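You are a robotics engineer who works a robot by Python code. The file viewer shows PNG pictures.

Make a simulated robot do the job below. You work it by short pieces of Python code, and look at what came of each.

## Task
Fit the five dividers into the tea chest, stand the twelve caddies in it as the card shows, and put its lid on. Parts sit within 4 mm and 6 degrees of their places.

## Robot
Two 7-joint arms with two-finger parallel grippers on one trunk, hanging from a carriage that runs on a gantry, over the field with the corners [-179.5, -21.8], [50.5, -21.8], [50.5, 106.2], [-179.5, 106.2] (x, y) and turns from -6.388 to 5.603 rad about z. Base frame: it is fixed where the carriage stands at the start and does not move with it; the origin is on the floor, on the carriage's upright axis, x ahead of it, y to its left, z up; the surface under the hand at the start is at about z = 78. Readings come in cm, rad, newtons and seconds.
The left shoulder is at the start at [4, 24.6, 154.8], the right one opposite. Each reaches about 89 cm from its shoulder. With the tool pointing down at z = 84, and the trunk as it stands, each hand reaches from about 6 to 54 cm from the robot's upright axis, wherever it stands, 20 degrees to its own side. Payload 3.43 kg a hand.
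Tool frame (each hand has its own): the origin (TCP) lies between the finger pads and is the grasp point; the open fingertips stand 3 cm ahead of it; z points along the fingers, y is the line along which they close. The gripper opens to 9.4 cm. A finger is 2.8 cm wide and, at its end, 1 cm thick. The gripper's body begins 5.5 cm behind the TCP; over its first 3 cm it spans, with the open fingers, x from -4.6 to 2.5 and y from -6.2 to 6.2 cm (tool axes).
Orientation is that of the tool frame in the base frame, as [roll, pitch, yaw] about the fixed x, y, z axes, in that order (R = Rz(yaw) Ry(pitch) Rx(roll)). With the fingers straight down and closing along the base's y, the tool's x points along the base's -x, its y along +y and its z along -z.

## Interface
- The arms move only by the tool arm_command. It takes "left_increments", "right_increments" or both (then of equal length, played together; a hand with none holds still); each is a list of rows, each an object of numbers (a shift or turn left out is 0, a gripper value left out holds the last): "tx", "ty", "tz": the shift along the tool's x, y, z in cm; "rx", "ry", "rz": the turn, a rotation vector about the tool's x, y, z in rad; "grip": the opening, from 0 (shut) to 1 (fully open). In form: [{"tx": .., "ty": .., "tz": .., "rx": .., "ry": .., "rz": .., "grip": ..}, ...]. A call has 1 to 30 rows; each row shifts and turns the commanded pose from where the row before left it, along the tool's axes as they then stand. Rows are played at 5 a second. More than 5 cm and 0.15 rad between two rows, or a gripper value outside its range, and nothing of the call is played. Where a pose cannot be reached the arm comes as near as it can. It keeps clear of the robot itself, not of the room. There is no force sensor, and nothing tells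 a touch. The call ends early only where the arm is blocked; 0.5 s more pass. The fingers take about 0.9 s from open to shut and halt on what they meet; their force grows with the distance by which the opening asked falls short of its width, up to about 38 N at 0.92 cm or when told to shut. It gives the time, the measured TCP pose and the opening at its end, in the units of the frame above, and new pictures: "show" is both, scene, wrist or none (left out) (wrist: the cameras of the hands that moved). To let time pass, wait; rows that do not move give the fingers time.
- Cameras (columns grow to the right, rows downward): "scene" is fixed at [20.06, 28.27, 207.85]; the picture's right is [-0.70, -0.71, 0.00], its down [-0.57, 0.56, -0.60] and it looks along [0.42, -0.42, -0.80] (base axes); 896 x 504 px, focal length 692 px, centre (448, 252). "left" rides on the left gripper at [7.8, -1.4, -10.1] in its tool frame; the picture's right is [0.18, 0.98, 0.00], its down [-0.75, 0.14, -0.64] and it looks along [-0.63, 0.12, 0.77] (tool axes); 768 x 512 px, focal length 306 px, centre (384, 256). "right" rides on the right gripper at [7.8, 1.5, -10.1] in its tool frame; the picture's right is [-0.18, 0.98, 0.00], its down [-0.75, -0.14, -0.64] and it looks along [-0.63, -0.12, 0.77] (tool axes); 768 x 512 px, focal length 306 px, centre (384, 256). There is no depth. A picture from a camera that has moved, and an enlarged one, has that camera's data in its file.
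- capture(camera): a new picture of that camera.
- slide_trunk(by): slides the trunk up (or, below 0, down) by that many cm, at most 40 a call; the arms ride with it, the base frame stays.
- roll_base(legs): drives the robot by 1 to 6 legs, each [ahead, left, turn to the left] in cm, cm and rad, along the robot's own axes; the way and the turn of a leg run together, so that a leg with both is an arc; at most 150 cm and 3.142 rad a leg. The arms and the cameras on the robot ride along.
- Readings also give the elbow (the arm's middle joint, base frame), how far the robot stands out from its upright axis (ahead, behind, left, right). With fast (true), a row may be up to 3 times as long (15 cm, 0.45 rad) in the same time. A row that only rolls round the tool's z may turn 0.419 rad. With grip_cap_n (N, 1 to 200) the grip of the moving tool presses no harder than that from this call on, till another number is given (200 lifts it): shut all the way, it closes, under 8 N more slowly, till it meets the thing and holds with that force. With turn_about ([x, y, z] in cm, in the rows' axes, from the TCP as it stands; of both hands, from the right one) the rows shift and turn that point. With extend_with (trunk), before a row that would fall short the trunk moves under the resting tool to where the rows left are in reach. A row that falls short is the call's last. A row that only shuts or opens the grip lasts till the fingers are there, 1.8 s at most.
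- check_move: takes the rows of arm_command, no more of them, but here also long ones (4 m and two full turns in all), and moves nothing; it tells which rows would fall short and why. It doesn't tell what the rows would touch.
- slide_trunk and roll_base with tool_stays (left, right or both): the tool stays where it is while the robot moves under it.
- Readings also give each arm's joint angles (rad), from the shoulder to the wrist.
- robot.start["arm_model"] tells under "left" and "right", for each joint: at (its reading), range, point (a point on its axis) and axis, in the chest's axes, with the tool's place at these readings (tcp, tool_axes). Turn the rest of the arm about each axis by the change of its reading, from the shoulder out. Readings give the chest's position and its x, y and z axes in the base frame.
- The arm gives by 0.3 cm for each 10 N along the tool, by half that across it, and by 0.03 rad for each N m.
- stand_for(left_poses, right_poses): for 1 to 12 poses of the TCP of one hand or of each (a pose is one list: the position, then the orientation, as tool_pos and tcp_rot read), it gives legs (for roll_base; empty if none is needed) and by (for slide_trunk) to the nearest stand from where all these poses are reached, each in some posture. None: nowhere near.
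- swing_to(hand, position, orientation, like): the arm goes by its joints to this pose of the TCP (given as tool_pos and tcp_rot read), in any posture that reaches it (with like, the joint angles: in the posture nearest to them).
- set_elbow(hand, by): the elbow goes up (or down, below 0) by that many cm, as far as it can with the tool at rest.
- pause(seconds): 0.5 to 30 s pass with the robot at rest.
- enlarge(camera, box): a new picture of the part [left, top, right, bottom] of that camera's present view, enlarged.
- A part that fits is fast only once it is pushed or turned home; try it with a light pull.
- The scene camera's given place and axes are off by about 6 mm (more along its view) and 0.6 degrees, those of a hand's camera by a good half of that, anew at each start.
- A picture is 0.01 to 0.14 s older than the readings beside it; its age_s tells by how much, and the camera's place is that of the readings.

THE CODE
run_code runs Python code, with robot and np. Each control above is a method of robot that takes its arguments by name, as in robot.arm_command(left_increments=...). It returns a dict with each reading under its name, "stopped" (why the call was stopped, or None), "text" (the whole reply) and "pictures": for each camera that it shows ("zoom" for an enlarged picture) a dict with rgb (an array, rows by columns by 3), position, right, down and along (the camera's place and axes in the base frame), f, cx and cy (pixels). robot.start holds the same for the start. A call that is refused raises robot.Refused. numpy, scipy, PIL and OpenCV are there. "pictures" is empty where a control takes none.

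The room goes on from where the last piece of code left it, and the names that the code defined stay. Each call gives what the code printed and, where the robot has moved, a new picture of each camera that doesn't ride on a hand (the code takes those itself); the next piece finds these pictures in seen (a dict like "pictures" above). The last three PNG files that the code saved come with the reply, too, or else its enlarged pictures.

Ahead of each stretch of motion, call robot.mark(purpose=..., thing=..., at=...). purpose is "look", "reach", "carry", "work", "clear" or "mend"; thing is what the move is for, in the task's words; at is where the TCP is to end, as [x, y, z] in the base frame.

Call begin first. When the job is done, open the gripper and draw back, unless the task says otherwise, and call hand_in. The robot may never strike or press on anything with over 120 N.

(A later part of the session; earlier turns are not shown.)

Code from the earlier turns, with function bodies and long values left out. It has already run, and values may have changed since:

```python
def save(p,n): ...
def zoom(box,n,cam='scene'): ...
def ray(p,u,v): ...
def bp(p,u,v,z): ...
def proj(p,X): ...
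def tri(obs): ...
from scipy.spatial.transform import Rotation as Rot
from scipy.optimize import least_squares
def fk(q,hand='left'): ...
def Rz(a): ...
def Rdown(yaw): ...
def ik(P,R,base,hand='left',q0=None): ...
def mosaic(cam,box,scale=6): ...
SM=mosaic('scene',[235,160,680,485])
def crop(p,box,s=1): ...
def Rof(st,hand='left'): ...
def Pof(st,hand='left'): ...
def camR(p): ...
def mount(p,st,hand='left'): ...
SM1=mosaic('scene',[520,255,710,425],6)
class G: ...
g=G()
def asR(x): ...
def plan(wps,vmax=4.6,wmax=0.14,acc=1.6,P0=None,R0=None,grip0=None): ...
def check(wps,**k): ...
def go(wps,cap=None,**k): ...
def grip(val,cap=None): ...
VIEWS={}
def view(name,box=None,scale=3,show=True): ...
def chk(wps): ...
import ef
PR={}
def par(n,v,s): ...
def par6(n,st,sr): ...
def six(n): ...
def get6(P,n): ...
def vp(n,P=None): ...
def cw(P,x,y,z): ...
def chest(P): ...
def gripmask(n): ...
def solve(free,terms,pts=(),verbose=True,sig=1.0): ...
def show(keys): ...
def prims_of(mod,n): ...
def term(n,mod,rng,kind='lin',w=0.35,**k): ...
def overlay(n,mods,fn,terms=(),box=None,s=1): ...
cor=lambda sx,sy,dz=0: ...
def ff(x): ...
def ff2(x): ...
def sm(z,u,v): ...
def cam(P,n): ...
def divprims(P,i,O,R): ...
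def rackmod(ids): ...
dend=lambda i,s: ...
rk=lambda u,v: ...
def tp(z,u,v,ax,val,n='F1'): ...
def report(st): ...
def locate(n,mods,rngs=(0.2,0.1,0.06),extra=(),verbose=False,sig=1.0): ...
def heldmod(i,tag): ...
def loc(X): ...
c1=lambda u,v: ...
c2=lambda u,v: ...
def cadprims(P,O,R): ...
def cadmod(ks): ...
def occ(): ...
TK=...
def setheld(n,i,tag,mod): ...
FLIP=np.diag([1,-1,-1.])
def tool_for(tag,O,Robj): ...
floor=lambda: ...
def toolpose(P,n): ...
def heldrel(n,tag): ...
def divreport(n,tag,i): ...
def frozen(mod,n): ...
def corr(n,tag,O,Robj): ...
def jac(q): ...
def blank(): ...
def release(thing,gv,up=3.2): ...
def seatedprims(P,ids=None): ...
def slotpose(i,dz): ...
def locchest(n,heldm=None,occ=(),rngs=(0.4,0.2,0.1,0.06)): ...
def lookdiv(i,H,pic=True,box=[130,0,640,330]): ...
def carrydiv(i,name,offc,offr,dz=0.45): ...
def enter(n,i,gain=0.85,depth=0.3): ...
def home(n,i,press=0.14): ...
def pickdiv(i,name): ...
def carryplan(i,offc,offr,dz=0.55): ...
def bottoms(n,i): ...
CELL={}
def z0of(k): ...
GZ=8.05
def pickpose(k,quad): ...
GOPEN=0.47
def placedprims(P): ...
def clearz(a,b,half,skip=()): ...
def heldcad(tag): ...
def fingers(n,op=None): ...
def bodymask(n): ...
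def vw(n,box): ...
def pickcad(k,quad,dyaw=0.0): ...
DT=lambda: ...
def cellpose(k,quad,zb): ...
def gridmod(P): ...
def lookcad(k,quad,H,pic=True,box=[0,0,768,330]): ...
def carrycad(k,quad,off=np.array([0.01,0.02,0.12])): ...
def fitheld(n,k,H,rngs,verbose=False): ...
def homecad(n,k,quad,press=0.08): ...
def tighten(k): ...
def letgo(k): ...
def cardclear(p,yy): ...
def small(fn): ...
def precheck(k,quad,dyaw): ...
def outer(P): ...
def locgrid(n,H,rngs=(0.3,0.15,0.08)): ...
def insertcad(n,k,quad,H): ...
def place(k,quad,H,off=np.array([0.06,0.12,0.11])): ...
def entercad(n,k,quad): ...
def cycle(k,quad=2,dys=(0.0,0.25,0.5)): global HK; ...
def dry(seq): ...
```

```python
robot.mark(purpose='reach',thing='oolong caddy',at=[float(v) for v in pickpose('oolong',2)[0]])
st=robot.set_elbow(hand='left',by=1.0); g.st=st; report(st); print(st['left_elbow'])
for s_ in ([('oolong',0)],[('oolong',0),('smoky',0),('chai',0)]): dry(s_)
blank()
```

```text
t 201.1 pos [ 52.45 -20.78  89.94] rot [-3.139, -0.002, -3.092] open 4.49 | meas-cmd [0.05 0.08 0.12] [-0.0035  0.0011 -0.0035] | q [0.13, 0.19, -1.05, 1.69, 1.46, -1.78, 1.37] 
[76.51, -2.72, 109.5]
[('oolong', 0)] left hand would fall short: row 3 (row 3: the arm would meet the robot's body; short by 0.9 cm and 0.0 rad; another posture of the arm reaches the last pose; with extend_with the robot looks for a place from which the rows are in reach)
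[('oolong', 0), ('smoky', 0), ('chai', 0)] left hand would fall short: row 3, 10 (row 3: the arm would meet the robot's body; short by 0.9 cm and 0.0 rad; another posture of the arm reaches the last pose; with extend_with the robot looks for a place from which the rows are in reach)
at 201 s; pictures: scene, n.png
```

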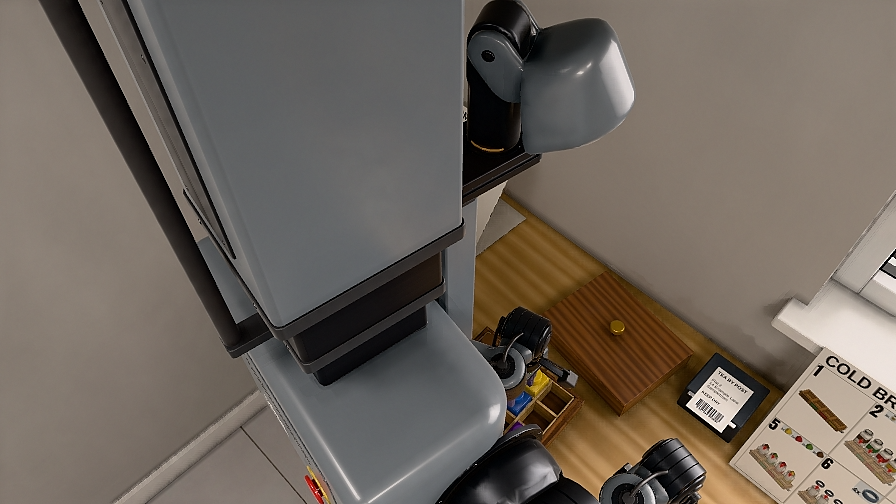

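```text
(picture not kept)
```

```python
bs=(50.3,11.6,-1.729,142.8)
p,y=pickpose('oolong',2)
def ik5(P,R,q5,q0):
    x,y_,h,zc=bs; Pc=Rz(-h)@(np.array(P)-[x,y_,zc]); Rc=Rz(-h)@R
    def f(v):
        q=np.r_[v[:4],q5,v[4:]]; p_,Rq,_=fk(q); return np.r_[p_-Pc,30*Rot.from_matrix(Rq@Rc.T).as_rotvec()]
    s=least_squares(f,np.r_[q0[:4],q0[5:]]); q=np.r_[s.x[:4],q5,s.x[4:]]; return q,Rz(h)@fk(q)[2][3]+[x,y_,zc]
for q5 in(-1.4,-1,-.5,0,.5,1,1.4):
    q,el=ik5(p,Rdown(y),q5,np.array([-0.24,-0.16,0.54,1.85,0.61,-1.55,0.56])); print(np.round(q,2),np.round(el,1))
def realrows(k,dy=0,via=None):
    p,y=pickpose(k,2); y+=dy; pc=p-[0.0,0.06,0.12]; zt=max(clearz(g.P,p,3.5)+4.8,g.P[2]+0.5,pc[2]+3.6)
    w=[dict(p=[g.P[0],g.P[1],zt],b=2.5)]+([dict(p=[via[0],via[1],zt],r=via[2] if len(via)>2 else g.R,b=12)] if via else [])+[dict(p=[pc[0],pc[1],zt],r=y,g=GOPEN,b=1.8),dict(p=pc,v=1.3)]
    return w
for dy,via in[(0,None),(0.4,None),(-0.5,None),(-1.0,None),(0,(75,-25)),(0,(88,-25)),(0,(70,-10))]:
    rows=plan(realrows('oolong',dy,via),acc=1.4)[0]; print(dy,via,len(rows),robot.check_move(left_increments=rows)['text'])
blank()
```

```text
[-0.22 -0.25  1.07  1.88 -1.4  -1.49  2.05] [ 69.3  10.4 109.8]
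[-0.26 -0.32  1.03  1.94 -1.   -1.5   1.68] [ 67.1  11.8 110.5]
[-0.31 -0.37  0.92  1.98 -0.5  -1.5   1.26] [ 65.6  13.3 111.2]
[-0.34 -0.37  0.8   1.99  0.   -1.5   0.87] [ 65.3  14.  111.5]
[-0.34 -0.34  0.68  1.98  0.5  -1.5   0.48] [ 66.   13.6 111.2]
[-0.29 -0.29  0.61  1.94  1.   -1.5   0.07] [ 67.2  11.9 110.5]
[-0.22 -0.25  0.6   1.88  1.4  -1.49 -0.3 ] [ 68.2   9.5 109.8]
0 None 14 left hand would fall short: row 14 (row 14: the arm would meet the robot's body; short by 0.5 cm and 0.0 rad; another posture of the arm reaches the last pose; with extend_with the robot looks for a place from which the rows are in reach)
0.4 None 14 left hand would fall short: row 14 (row 14: the arm would meet the robot's body; short by 0.4 cm and 0.0 rad; another posture of the arm reaches the last pose; with extend_with the robot looks for a place from which the rows are in reach)
-0.5 None 14 left hand would fall short: row 14 (row 14: the arm would meet the robot's body; short by 0.7 cm and 0.0 rad; another posture of the arm reaches the last pose; with extend_with the robot looks for a place from which the rows are in reach)
-1.0 None 15 left hand would fall short: row 15 (row 15: the arm would meet the robot's body; short by 0.6 cm and 0.0 rad; another posture of the arm reaches the last pose; with extend_with the robot looks for a place from which the rows are in reach)
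0 (75, -25) 15 left hand would fall short: row 15 (row 15: the arm would meet the robot's body; short by 0.7 cm and 0.0 rad; another posture of the arm reaches the last pose; with extend_with the robot looks for a place from which the rows are in reach)
0 (88, -25) 16 left hand would fall short: row 16 (row 16: the arm would meet the robot's body; short by 0.6 cm and 0.0 rad; another posture of the arm reaches the last pose; with extend_with the robot looks for a place from which the rows are in reach)
0 (70, -10) 15 left hand would fall short: row 15 (row 15: the arm would meet the robot's body; short by 0.4 cm and 0.0 rad; another posture of the arm reaches the last pose; with extend_with the robot looks for a place from which the rows are in reach)
at 201 s; pictures: scene, n.png
```

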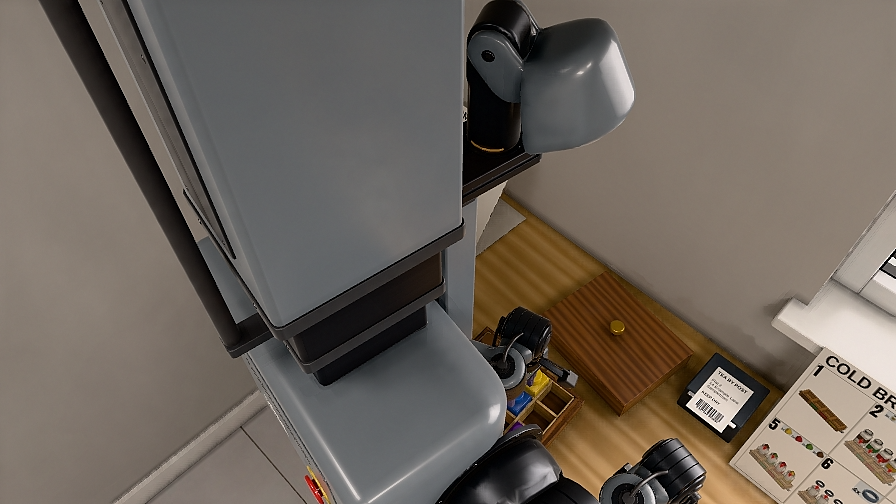

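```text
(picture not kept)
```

```python
def leanR(y,a): return Rdown(y)@ef.rv([0,a,0])
p,y=pickpose('oolong',2)
for dy in(0,-0.4):
  for a in(0.08,0.12,0.16):
    R=leanR(y+dy,a); Rc=leanR(PR['c.yaw']+np.pi+dy,a); c=cw(PR,*CELL['oolong'],floor()+GZ)
    pc=p-[0,0.06,0.0]; zt=90.8
    w=[dict(p=[g.P[0],g.P[1],zt],b=2.5),dict(p=[pc[0],pc[1],zt],r=R,b=1.8),dict(p=pc,v=1.3)]
    rows=plan(w,acc=1.4)[0]
    P=pc.copy();Rr=R
    for pp,R2 in[([pc[0],pc[1],95.5],R),([c[0],c[1],95.5],Rc),(c,Rc)]:
        t=Rr.T@(np.array(pp)-P); rv=Rot.from_matrix(Rr.T@R2).as_rotvec(); rows.append(dict(tx=float(t[0]),ty=float(t[1]),tz=float(t[2]),rx=float(rv[0]),ry=float(rv[1]),rz=float(rv[2]))); P=np.array(pp,float);Rr=R2
    print(dy,a,'wrist shift',np.round(R@[0,0,-19],1),len(rows),robot.check_move(left_increments=rows)['text'])
blank()
```

```text
0 0.08 wrist shift [ 1.5  0.  18.9] 17 every row is in reach
0 0.12 wrist shift [ 2.3  0.  18.9] 17 every row is in reach
0 0.16 wrist shift [ 3.   0.  18.8] 17 every row is in reach
-0.4 0.08 wrist shift [ 1.4 -0.6 18.9] 17 left hand would fall short: row 15 (row 15: the arm would meet the robot's body; short by 4.6 cm and 0.0 rad; another posture of the arm reaches the last pose; with extend_with the robot looks for a place from which the rows are in reach)
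-0.4 0.12 wrist shift [ 2.1 -0.9 18.9] 17 left hand would fall short: row 15 (row 15: the arm would meet the robot's body; short by 4.8 cm and 0.0 rad; another posture of the arm reaches the last pose; with extend_with the robot looks for a place from which the rows are in reach)
-0.4 0.16 wrist shift [ 2.8 -1.2 18.8] 17 left hand would fall short: row 15 (row 15: the arm would meet the robot's body; short by 6.5 cm and 0.0 rad; another posture of the arm reaches the last pose; with extend_with the robot looks for a place from which the rows are in reach)
at 201 s; pictures: scene, n.png
```

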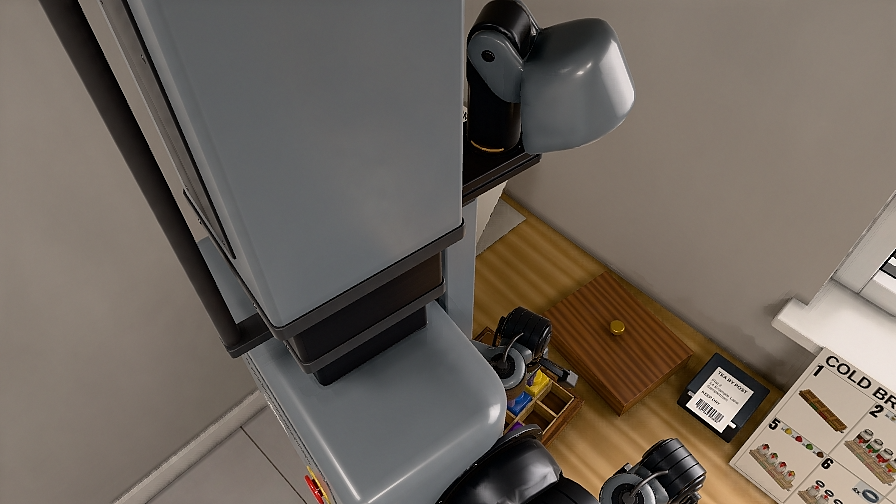

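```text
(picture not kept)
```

```python
def pickcad(k,quad,dyaw=0.0,lean=0.0):
    p,y=pickpose(k,quad); Rg=leanR(y+dyaw,lean); sh=Rg@[0,0,-2.1]; p=p+[sh[0],sh[1],abs(lean)*1.1]
    robot.mark(purpose='reach',thing=k+' caddy',at=[float(v) for v in p]); pc=p-[0.0,0.04,0.14]
    zt=max(clearz(g.P,p,3.5)+3.0+1.8,g.P[2]+0.5,pc[2]+3.6)
    w=[dict(p=[g.P[0],g.P[1],zt],b=2.5),dict(p=[pc[0],pc[1],zt],r=Rg,g=GOPEN,b=1.8),dict(p=pc,v=1.3)]
    rows=plan(w,acc=1.4)[0]; txt=robot.check_move(left_increments=rows[:30])['text']
    assert 'every row' in txt,txt
    go(w,acc=1.4); grip(0.0,cap=25); g.free.remove(k)
    n='P'+k; vw(n,[200,0,600,330]); tp_,R=toolpose(PR,n); tp_=0.5*(tp_+g.P+[0,0.04,0.14])
    t=R.T@(np.array([PR[k+'.x'],PR[k+'.y'],z0of(k)])-tp_); dr=Rot.from_matrix(R.T@ef.Rz(PR[k+'.yaw']+quad*np.pi/2)@FLIP).as_rotvec(); print('expected',t,dr)
    tag='h'+k
    for a,v,s in [('tx',t[0],.15),('ty',0,.04),('tz',t[2],.12),('rx',0,.004),('ry',dr[1],.005),('rz',dr[2],.04)]: par(tag+'.'+a,v,s)
    H=heldcad(tag); TH=fitheld(n,k,H,(0.25,0.15,0.08)); overlay(n,[H],'o.png',TH,s=0.9); return H
HK=pickcad('oolong',2,lean=0.1); tighten('oolong'); small('p1.png')
assert 2.9<g.st['left_opening']<3.3
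ok=place('oolong',2,HK,off=np.array([0.02,0.12,0.1]))
```

```text
14 rows t 204.4 pos [ 88.63 -13.3   86.84] rot [3.14, -0.102, -3.141] open 4.49 | meas-cmd [0.01 0.06 0.18] [ 0.0016  0.002  -0.0022] | q [-0.26, -0.23, 0.63, 1.88, 1.16, -1.64, -0.09] 
t 205.5 pos [ 88.62 -13.29  86.83] rot [-3.136, -0.097, 3.142] open 3.05 | meas-cmd [-0.    0.07  0.17] [-0.0056 -0.003  -0.0017] | q [-0.25, -0.24, 0.64, 1.89, 1.16, -1.62, -0.11] 
expected [-0.5842  0.0323  8.1566] [-0.0055 -0.097  -0.0019]
   [('Poolong', 128, 0.31)] []
hoolong.tx=-0.6392(0.015), hoolong.ty=0.0057(0.016), hoolong.tz=8.1349(0.038), hoolong.rx=-0.0014(0.003), hoolong.ry=-0.0943(0.003), hoolong.rz=0.0019(0.008)
16 rows t 209.2 pos [ 52.11 -15.14  91.66] rot [-3.139, -0.088, -3.093] open 3.05 | meas-cmd [-0.1   0.21 -0.03] [-0.001  -0.0064 -0.0015] | q [-0.19, 0.23, -0.84, 1.99, 0.77, -1.64, 1.87] 
   [('V40', 48, 0.23), ('V40', 36, 0.36), ('V40', 150, 0.38)] []
V40 tool [ 52.127 -15.15   91.683] pos-vs-cmd [-0.082  0.2   -0.005] rot-vs-cmd [-0.0011 -0.0063 -0.0008] vs reading [ 0.017 -0.01   0.023 -0.     0.     0.001] sd [0.034 0.013 0.015]
   [('V40', 128, 0.31)] []
hoolong.tx=-0.6395(0.013), hoolong.ty=0.0091(0.014), hoolong.tz=8.1500(0.031), hoolong.rx=-0.0021(0.003), hoolong.ry=-0.0925(0.003), hoolong.rz=0.0023(0.007)
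   >> oolong bottom vs cell [-0.048  0.077  4.402] rot [-0.0005 -0.0044 -0.0013]
4 rows t 210.5 pos [ 52.24 -15.06  90.63] rot [-3.14, -0.098, -3.093] open 3.05 | meas-cmd [-0.02  0.34 -0.08] [-0.0008  0.0006 -0.0024] | q [-0.23, 0.19, -0.79, 1.97, 0.76, -1.59, 1.82] 
   [('V41', 23, 0.8), ('V41', 4, 4.02), ('V41', 36, 0.59)] []
V41 tool [ 52.242 -15.078  90.642] pos-vs-cmd [-0.019  0.318 -0.067] rot-vs-cmd [-0.0008  0.0006 -0.0024] vs reading [ 0.002 -0.018  0.012  0.     0.     0.   ] sd [0.089 0.025 0.085]
   [('V41', 101, 0.38)] []
hoolong.tx=-0.6443(0.021), hoolong.ty=0.0113(0.016), hoolong.tz=8.1471(0.033), hoolong.rx=-0.0020(0.003), hoolong.ry=-0.0930(0.005), hoolong.rz=0.0003(0.009)
   >> oolong bottom vs cell [-0.005  0.154  3.364] rot [0.0002 0.005  0.0001]
5 rows t 211.9 pos [ 52.24 -15.38  87.42] rot [-3.14, -0.098, -3.093] open 3.05 | meas-cmd [-0.    0.11  0.1 ] [-0.0008  0.0006 -0.0024] | q [-0.3, 0.09, -0.69, 1.87, 0.73, -1.48, 1.73] 
   [('V42', 21, 0.3), ('V42', 29, 0.23), ('V42', 129, 0.4)] []
V42 tool [ 52.236 -15.29   87.425] pos-vs-cmd [-0.007  0.197  0.11 ] rot-vs-cmd [-0.0007  0.0007 -0.0021] vs reading [-0.004  0.09   0.005  0.     0.     0.   ] sd [0.089 0.012 0.013]
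   [('V42', 57, 0.4)] []
hoolong.tx=-0.6474(0.027), hoolong.ty=0.0043(0.019), hoolong.tz=8.1497(0.034), hoolong.rx=-0.0015(0.003), hoolong.ry=-0.0936(0.005), hoolong.rz=0.0005(0.009)
   >> oolong bottom vs cell [-0.019 -0.064  0.145] rot [-0.0003  0.0045  0.0002]
OK
at 212 s; pictures: scene, p1.png, p2.png, o.png
```

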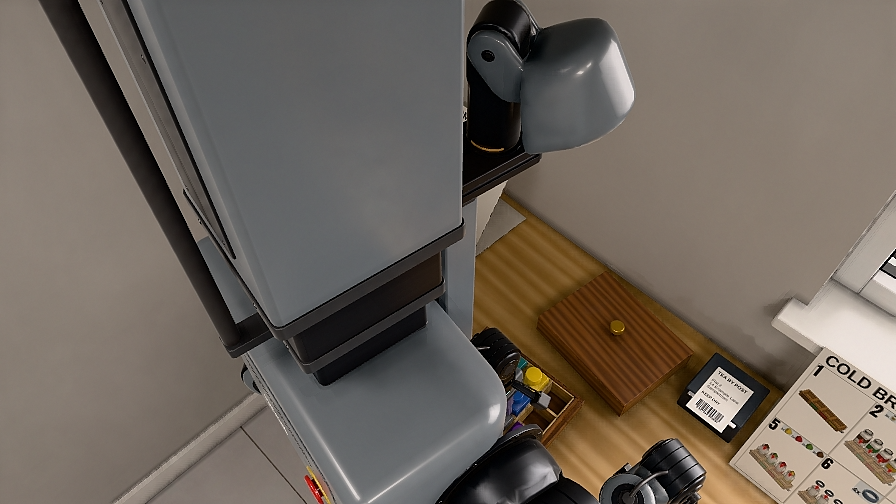

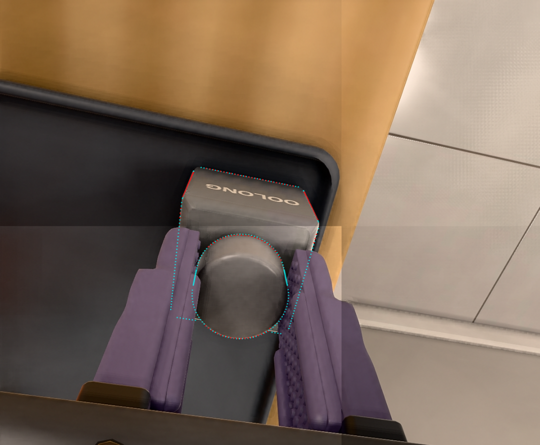

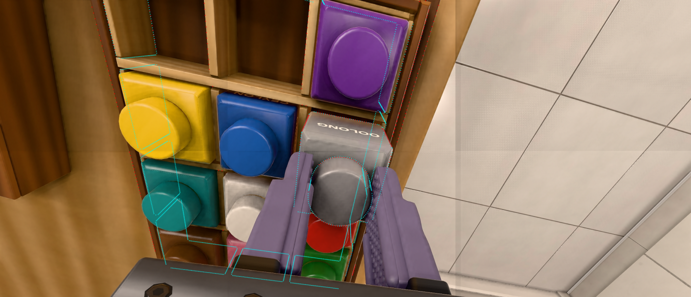

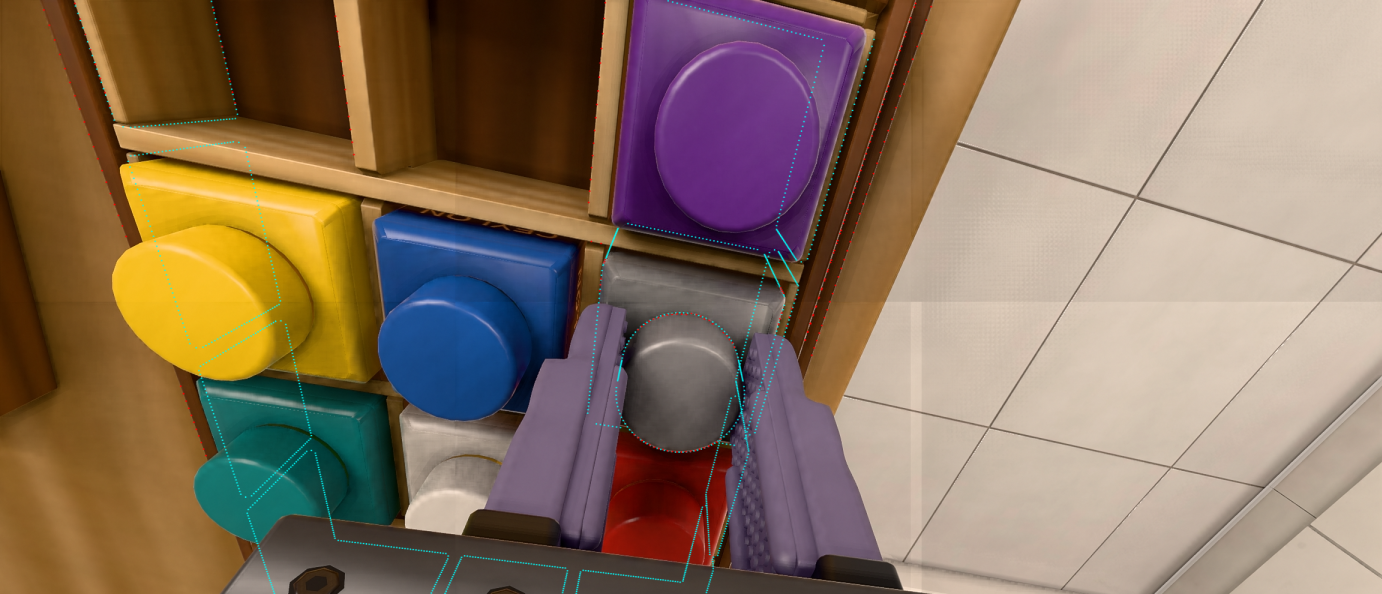

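```python
letgo('oolong'); ok=cycle('smoky')
```

```text
t 213.5 pos [ 52.1  -15.35  89.97] rot [-3.14, -0.098, -3.093] open 4.39 | meas-cmd [-0.14  0.14  0.05] [-0.0008  0.0006 -0.0024] | q [-0.24, 0.17, -0.77, 1.94, 0.77, -1.57, 1.79] 
0.0 left hand would fall short: row 4 (row 4: the arm would meet the robot's body; short by 1.7 cm and 0.0 rad; another posture of the arm reaches the last pose; with extend_with the robot looks for a place from which the rows are in reach)
20 rows t 217.8 pos [115.73 -12.72  86.8 ] rot [-3.138, 0.001, -2.951] open 4.39 | meas-cmd [-0.01  0.02  0.25] [-0.0033 -0.0017 -0.0046] | q [0.09, 0.19, 1.27, 1.32, 0.61, -1.52, 0.03] 
t 218.8 pos [115.73 -12.71  86.79] rot [-3.138, 0.001, -2.951] open 3.06 | meas-cmd [-0.01  0.03  0.24] [-0.0033 -0.0017 -0.0046] | q [0.09, 0.19, 1.27, 1.32, 0.61, -1.52, 0.03] 
expected [0.0008 0.0338 8.0998] [-0.0035  0.0014  0.2454]
   [('Psmoky', 116, 0.35)] []
hsmoky.tx=-0.0722(0.017), hsmoky.ty=0.0135(0.015), hsmoky.tz=8.1586(0.041), hsmoky.rx=-0.0017(0.003), hsmoky.ry=0.0039(0.003), hsmoky.rz=0.2551(0.009)
24 rows t 223.9 pos [ 47.11 -26.44  91.79] rot [-3.136, 0.006, -2.837] open 3.05 | meas-cmd [0.11 0.2  0.11] [-0.0026 -0.0032  0.0012] | q [0.11, 0.03, -0.76, 1.63, 0.61, -1.72, 2.19] 
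   [('V43', 50, 0.27), ('V43', 3, 0.52), ('V43', 202, 0.89)] []
V43 tool [ 47.043 -26.44   91.819] pos-vs-cmd [0.046 0.2   0.141] rot-vs-cmd [-0.0023 -0.0033  0.0014] vs reading [-0.067  0.     0.029  0.    -0.     0.   ] sd [0.014 0.012 0.028]
   [('V43', 113, 0.35)] []
hsmoky.tx=-0.0618(0.014), hsmoky.ty=0.0130(0.012), hsmoky.tz=8.1418(0.033), hsmoky.rx=-0.0018(0.003), hsmoky.ry=0.0051(0.003), hsmoky.rz=0.2540(0.007)
   >> smoky bottom vs cell [0.026 0.057 4.571] rot [-0.0024 -0.0021  0.0025]
4 rows t 225.1 pos [ 47.01 -26.48  90.53] rot [-3.136, 0.006, -2.837] open 3.05 | meas-cmd [0.02 0.21 0.  ] [-0.0043 -0.0047  0.0029] | q [0.1, 0.01, -0.74, 1.6, 0.6, -1.68, 2.17] 
   [('V44', 18, 0.27), ('V44', 3, 1.43), ('V44', 165, 0.72)] []
V44 tool [ 47.001 -26.508  90.489] pos-vs-cmd [ 0.006  0.178 -0.04 ] rot-vs-cmd [-0.0044 -0.0048  0.003 ] vs reading [-0.009 -0.028 -0.041 -0.    -0.     0.   ] sd [0.015 0.013 0.038]
   [('V44', 68, 0.28)] []
hsmoky.tx=-0.0764(0.025), hsmoky.ty=0.0081(0.017), hsmoky.tz=8.1599(0.033), hsmoky.rx=-0.0021(0.003), hsmoky.ry=0.0045(0.005), hsmoky.rz=0.2550(0.012)
   >> smoky bottom vs cell [-0.005 -0.014  3.223] rot [-0.0024 -0.0027  0.0013]
5 rows t 226.6 pos [ 46.95 -26.58  87.32] rot [-3.136, 0.006, -2.837] open 3.05 | meas-cmd [-0.06  0.11  0.04] [-0.0043 -0.0047  0.0029] | q [0.07, -0.04, -0.69, 1.5, 0.59, -1.58, 2.14] 
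   [('V45', 14, 3.7), ('V45', 3, 1.51), ('V45', 152, 1.95)] []
V45 tool [ 46.931 -26.542  87.343] pos-vs-cmd [-0.079  0.147  0.066] rot-vs-cmd [-0.0042 -0.0046  0.0026] vs reading [-0.019  0.038  0.023  0.     0.    -0.   ] sd [0.015 0.011 0.036]
   [('V45', 46, 0.18)] []
hsmoky.tx=-0.0747(0.028), hsmoky.ty=0.0122(0.020), hsmoky.tz=8.1640(0.033), hsmoky.rx=-0.0019(0.003), hsmoky.ry=0.0045(0.005), hsmoky.rz=0.2549(0.012)
   >> smoky bottom vs cell [-0.081 -0.039  0.073] rot [-0.0024 -0.0025  0.0011]
OK
at 227 s; pictures: scene, p1.png, p2.png, o.png
```

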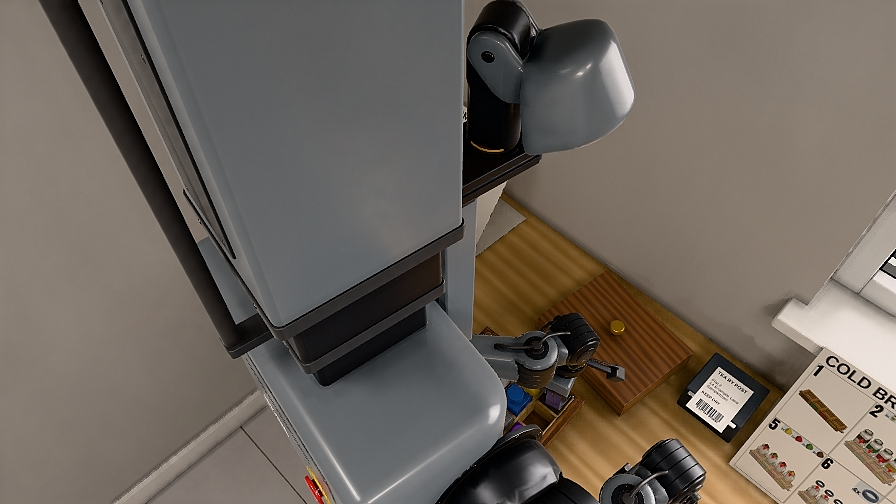

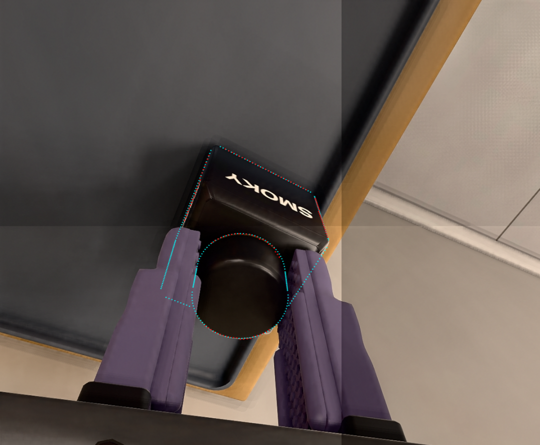

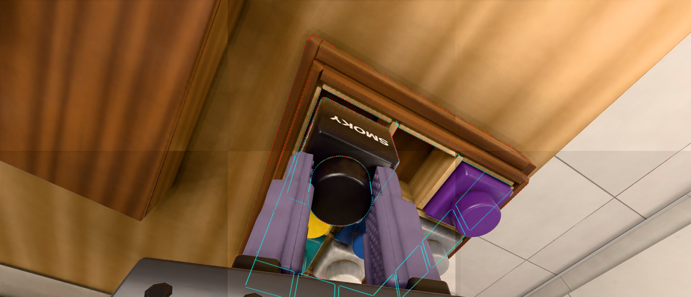

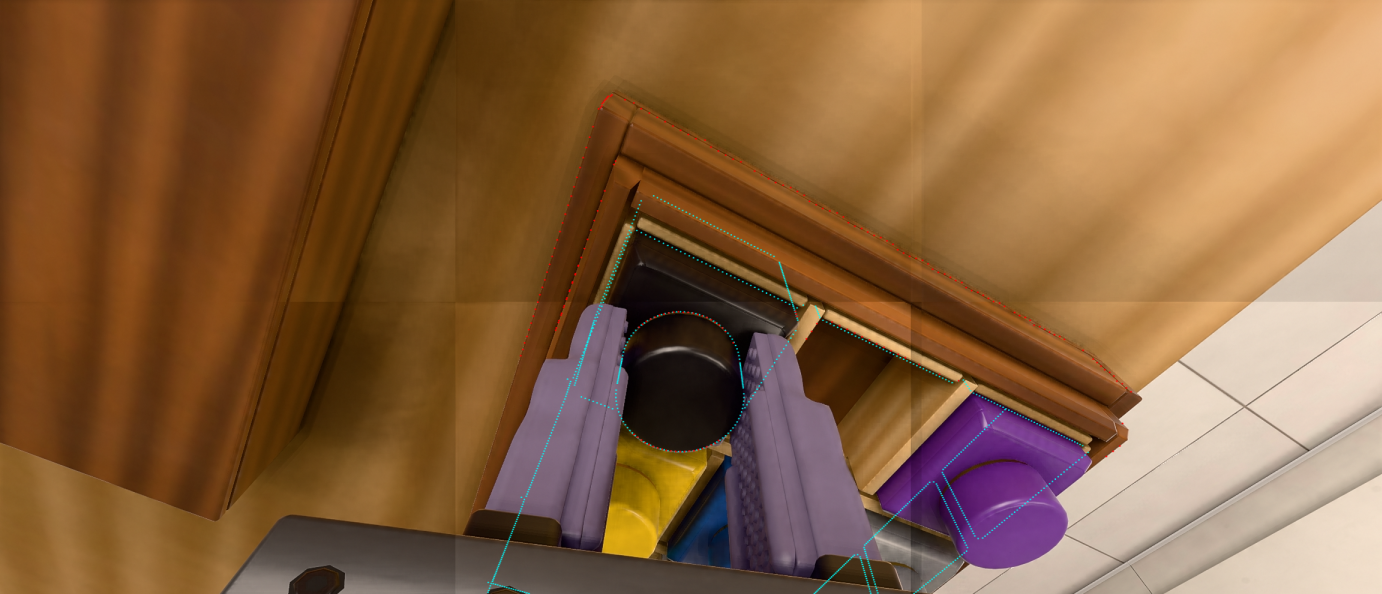

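```python
letgo('smoky'); ok=cycle('chai')
```

```text
t 228.2 pos [ 46.91 -26.62  89.81] rot [-3.136, 0.006, -2.837] open 4.47 | meas-cmd [-0.1   0.07 -0.07] [-0.0043 -0.0047  0.0029] | q [0.09, 0.0, -0.74, 1.58, 0.61, -1.66, 2.16] 
16 rows t 231.8 pos [ 93.18 -28.57  86.83] rot [-3.139, 0.003, 3.05] open 4.47 | meas-cmd [0.08 0.18 0.28] [-0.0028 -0.0028 -0.006 ] | q [-0.03, -0.02, 0.64, 1.62, 0.27, -1.57, 0.73] 
t 233.1 pos [ 93.19 -28.57  86.83] rot [-3.139, 0.003, 3.05] open 3.09 | meas-cmd [0.09 0.18 0.28] [-0.0028 -0.0028 -0.006 ] | q [-0.03, -0.02, 0.64, 1.62, 0.27, -1.57, 0.73] 
expected [ 0.0611 -0.0524  8.1199] [-0.0026  0.003  -0.006 ]
   [('Pchai', 131, 0.23)] []
hchai.tx=0.0508(0.014), hchai.ty=-0.0010(0.016), hchai.tz=8.1741(0.034), hchai.rx=-0.0011(0.003), hchai.ry=0.0044(0.004), hchai.rz=-0.0058(0.008)
19 rows t 237.4 pos [ 46.72 -20.92  91.75] rot [-3.14, 0.01, -3.102] open 3.09 | meas-cmd [-0.13  0.19  0.06] [-0.0003 -0.0056 -0.0029] | q [-0.01, 0.09, -0.79, 1.77, 0.32, -1.72, 2.25] 
   [('V46', 311, 0.5)] []
V46 tool [ 46.743 -20.961  91.756] pos-vs-cmd [-0.103  0.149  0.062] rot-vs-cmd [-0.0003 -0.0054 -0.0019] vs reading [ 0.023 -0.041  0.006 -0.     0.     0.001] sd [0.015 0.015 0.015]
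   [('V46', 131, 0.23)] []
hchai.tx=0.0533(0.013), hchai.ty=0.0021(0.014), hchai.tz=8.1869(0.029), hchai.rx=-0.0014(0.003), hchai.ry=0.0055(0.004), hchai.rz=-0.0054(0.007)
   >> chai bottom vs cell [-0.099  0.034  4.462] rot [-0.     -0.0043 -0.0023]
4 rows t 238.6 pos [ 47.07 -21.14  90.64] rot [-3.139, 0.003, -3.102] open 3.09 | meas-cmd [ 0.14 -0.01 -0.01] [-0.0016 -0.0017 -0.0045] | q [-0.02, 0.08, -0.77, 1.75, 0.32, -1.69, 2.22] 
   [('V47', 17, 0.48), ('V47', 309, 0.33)] []
V47 tool [ 46.961 -21.115  90.709] pos-vs-cmd [0.034 0.012 0.055] rot-vs-cmd [-0.0016 -0.0015 -0.004 ] vs reading [-0.109  0.025  0.069  0.     0.     0.001] sd [0.012 0.014 0.012]
   [('V47', 103, 0.37)] []
hchai.tx=0.0493(0.021), hchai.ty=0.0032(0.016), hchai.tz=8.1869(0.030), hchai.rx=-0.0017(0.003), hchai.ry=0.0056(0.005), hchai.rz=-0.0059(0.009)
   >> chai bottom vs cell [ 0.058 -0.137  3.415] rot [-0.0009  0.0028 -0.0023]
5 rows t 239.7 pos [ 47.   -20.91  87.42] rot [-3.139, 0.003, -3.102] open 3.09 | meas-cmd [0.13 0.14 0.21] [-0.0016 -0.0017 -0.0045] | q [-0.04, 0.05, -0.75, 1.66, 0.32, -1.59, 2.2] 
   [('V48', 17, 0.41), ('V48', 213, 0.68)] []
V48 tool [ 46.963 -20.903  87.42 ] pos-vs-cmd [0.088 0.148 0.211] rot-vs-cmd [-0.0018 -0.0015 -0.0041] vs reading [-0.037  0.007 -0.    -0.     0.     0.   ] sd [0.01  0.013 0.013]
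   [('V48', 64, 0.68)] []
hchai.tx=0.0345(0.028), hchai.ty=-0.0010(0.019), hchai.tz=8.1969(0.033), hchai.rx=-0.0011(0.003), hchai.ry=0.0065(0.005), hchai.rz=-0.0056(0.009)
   >> chai bottom vs cell [0.085 0.068 0.116] rot [-0.0019  0.0036 -0.0027]
OK
at 240 s; pictures: scene, p1.png, p2.png, o.png
```

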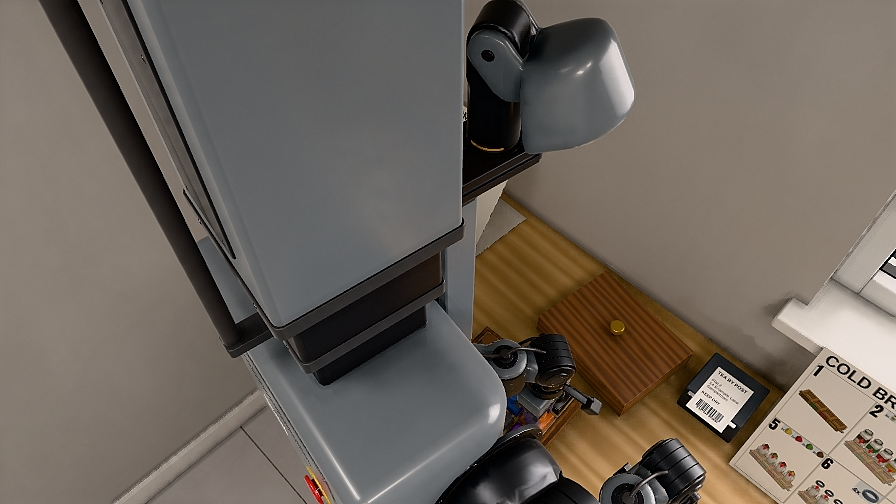

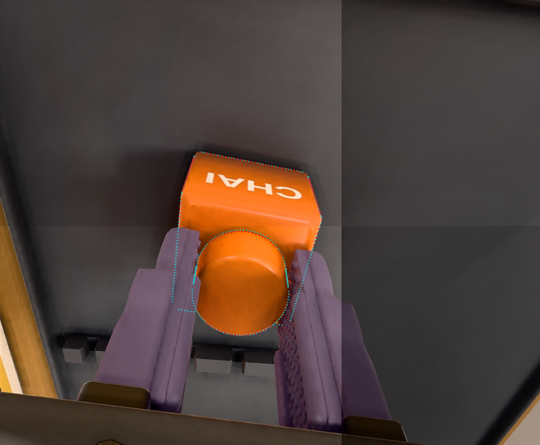

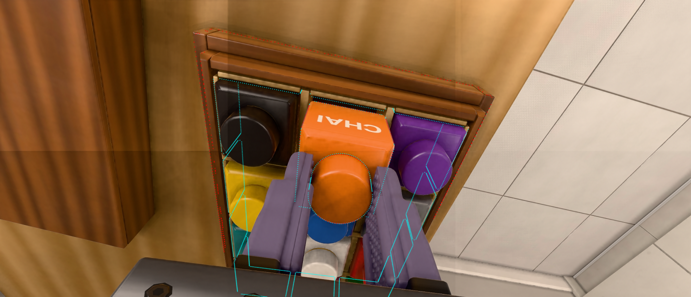

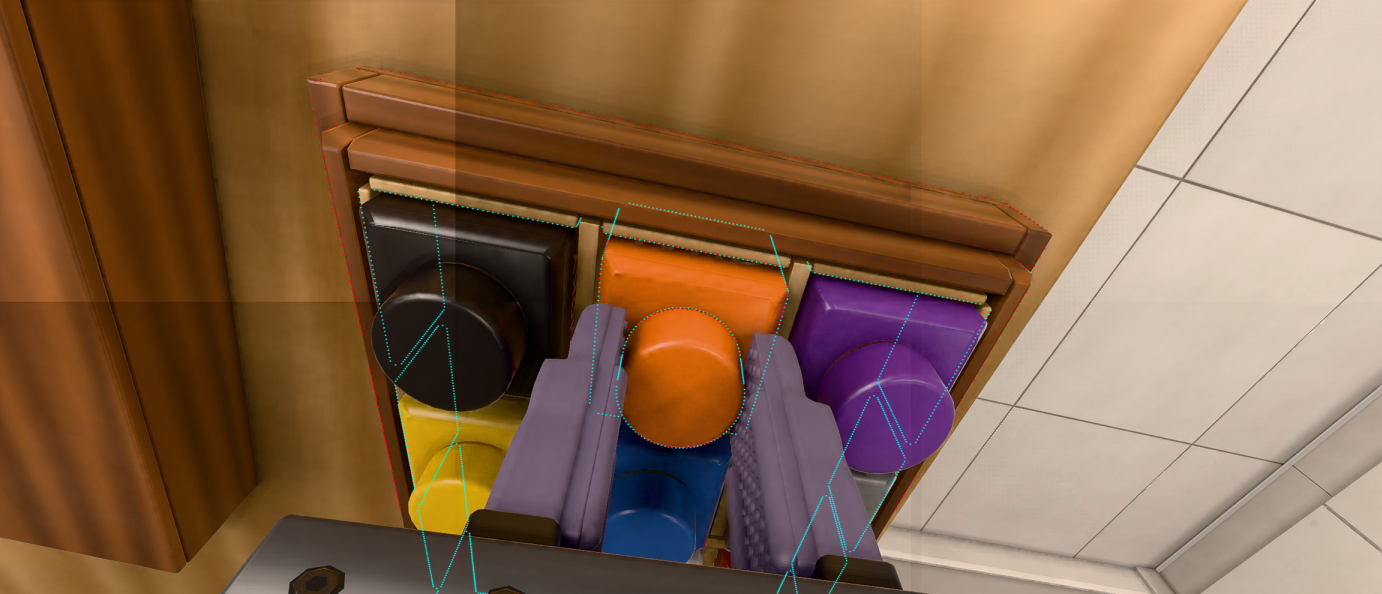

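```python
VIEWS['S1']=SM1
L1v,L2v,S1v=vp('L1'),vp('L2'),vp('S1')
f2=lambda u,v:((u-180)*3,v*3); fS=lambda u,v:((u-520)*6,(v-255)*6)
for nm,ob in [('fr',[(L1v,53,62),(L2v,*f2(205,30.5)),(vp('R0'),535,88)]),('fl',[(L1v,765,217),(L2v,*f2(538,101)),(vp('S'),1824,940)]),('bl',[(L1v,606,662),(L2v,*f2(458,276)),(vp('S'),2230,664)]),('knob',[(L1v,382,452),(L2v,*f2(363,201)),(vp('S'),2294,1000)])]:
    print(nm,*tri(ob))
save(crop(SM,[2220,930,2380,1090],5),'k1.png'); save(crop(VIEWS['L2'],[460,510,640,690],5),'k2.png')
RK=zoom([660,300,768,372],'k3.png','right')
```

```text
fr [ 36.636  -34.5843  83.2296] [[1.7, 0.2], [-2.3, -0.6], [-0.3, -0.2]]
fl [ 61.2468 -38.2264  83.3751] [[-0.0, 0.3], [-0.6, -0.9], [-0.2, -0.6]]
bl [ 58.6184 -57.7865  82.9582] [[0.8, 1.0], [-3.2, 0.6], [-3.3, 0.4]]
knob [ 47.5846 -46.2099  85.9106] [[1.6, -1.5], [-0.9, 2.5], [0.7, 1.1]]
at 240 s; pictures: k1.png, k2.png, k3.png
```

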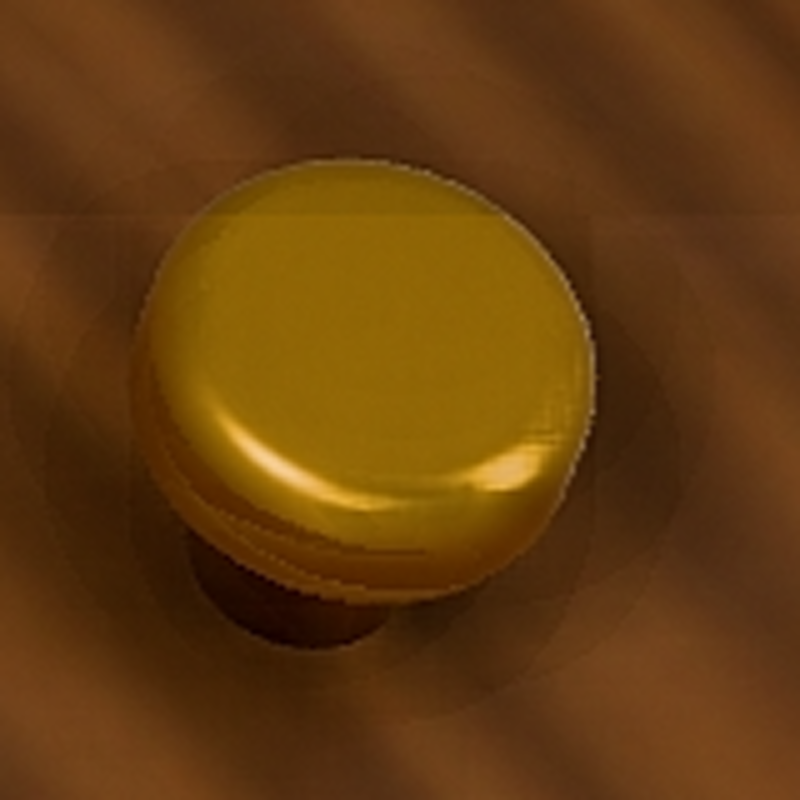

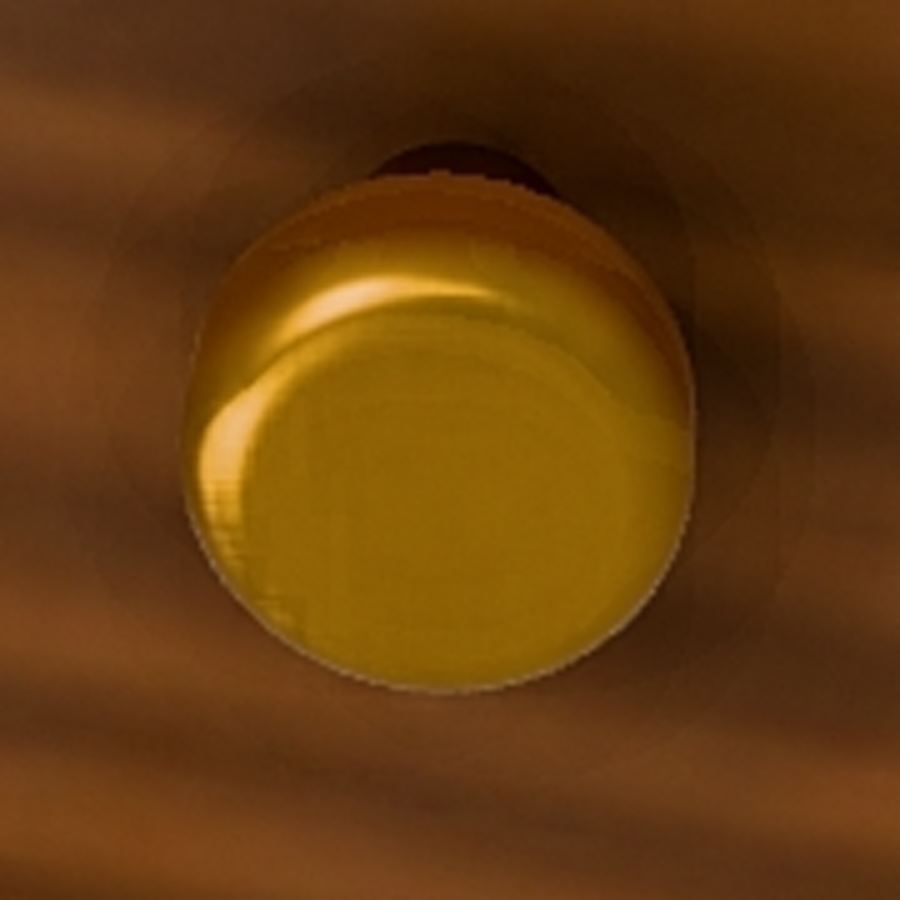

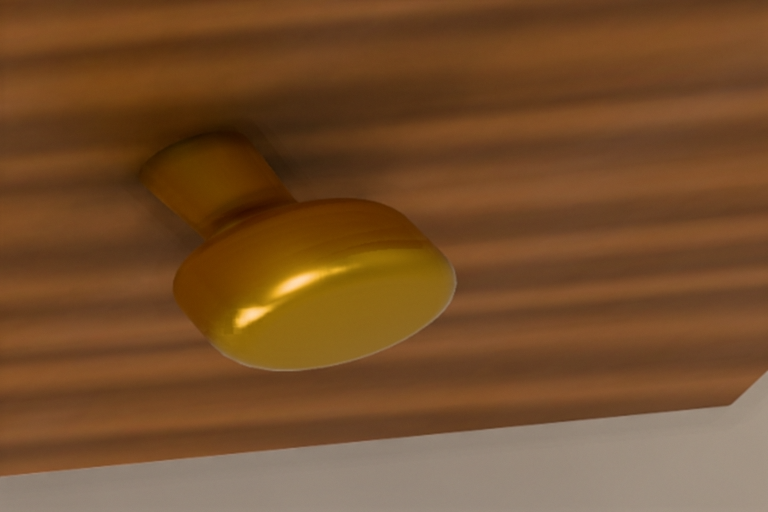

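```python
for n_,v,s in [('l.x',47.55,.5),('l.y',-46.2,.5),('l.yaw',-0.146,.03),('l.z0',78.25,.15),('l.h',5.05,.4),('l.a',12.47,.2),('l.b',9.72,.2),('l.kz',2.65,.4),('l.kr',1.2,.2),('l.kh',1.1,.3),('l.krr',0.35,.1)]: par(n_,v,s)
def lidprims(P,O,R):
    h=P['l.h']
    return [dict(c=O+R@[0,0,h/2],R=R,h=[P['l.a'],P['l.b'],h/2],r=0.05),
            dict(k='cyl',c=O+R@[0,0,h+P['l.kz']-P['l.kh']/2],R=R,h=[P['l.kr'],P['l.kr'],P['l.kh']/2],r=P['l.krr'])]
lid=lambda P: lidprims(P,np.array([P['l.x'],P['l.y'],P['l.z0']]),ef.Rz(P['l.yaw']))
LP=['l.x','l.y','l.yaw','l.z0','l.h','l.a','l.b','l.kz','l.kr','l.kh','l.krr']
vs=['L1','L2','S1','R0','V13','V16','V34','V36','V39','V43','V45','V46']
for rng in(0.3,0.15,0.08):
    TL=sum([term(n_,lid,rng,'lab',w=0.25,step=0.2,occ=outer(PR)) for n_ in vs],[]); solve(LP+six('L1')+six('L2'),TL+[t for t in TK if t[0] in('L1','L2')])
show(LP); show(six('L1')+six('L2'))
overlay('L2',[lid],'o1.png',TL,box=[0,0,1200,870]); overlay('S1',[lid],'o2.png',TL); overlay('V16',[lid],'o3.png',TL,s=0.5)
```

```text
[('L1', 469, 0.54), ('L2', 406, 0.9), ('S1', 493, 0.56), ('R0', 381, 0.71), ('V13', 80, 3.22), ('V16', 134, 2.15), ('V34', 116, 0.99), ('V36', 93, 1.28), ('V39', 63, 1.98), ('V43', 148, 2.21), ('V45', 67, 0.53), ('V46', 144, 0.95), ('L1', 211, 0.3), ('L2', 147, 0.36)] []
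   [('L1', 470, 0.31), ('L2', 404, 0.44), ('S1', 486, 0.35), ('R0', 372, 0.36), ('V13', 128, 0.99), ('V16', 181, 0.72), ('V34', 116, 1.0), ('V36', 87, 0.82), ('V39', 95, 1.62), ('V43', 153, 1.92), ('V45', 111, 1.45), ('V46', 145, 0.98), ('L1', 211, 0.29), ('L2', 147, 0.34)] []
   [('L1', 466, 0.29), ('L2', 403, 0.5), ('S1', 486, 0.23), ('R0', 387, 0.32), ('V13', 144, 0.27), ('V16', 171, 0.36), ('V34', 108, 0.65), ('V36', 107, 0.66), ('V39', 60, 0.91), ('V43', 144, 1.93), ('V45', 99, 1.21), ('V46', 159, 0.52), ('L1', 211, 0.31), ('L2', 147, 0.36)] []
l.x=47.5304(0.006), l.y=-46.0592(0.009), l.yaw=-0.1471(0.000), l.z0=78.0967(0.016), l.h=5.3190(0.018), l.a=12.5277(0.007), l.b=9.7695(0.007), l.kz=3.0014(0.142), l.kr=1.3230(0.029), l.kh=0.9744(0.202), l.krr=0.3519(0.092)
L1.tx=-0.0184(0.027), L1.ty=-0.0695(0.026), L1.tz=0.0053(0.024), L1.rx=-0.0002(0.001), L1.ry=0.0001(0.001), L1.rz=-0.0007(0.000), L2.tx=-0.0581(0.021), L2.ty=0.0557(0.018), L2.tz=0.1162(0.018), L2.rx=-0.0001(0.001), L2.ry=0.0004(0.001), L2.rz=-0.0004(0.000)
at 240 s; pictures: o1.png, o2.png, o3.png
```

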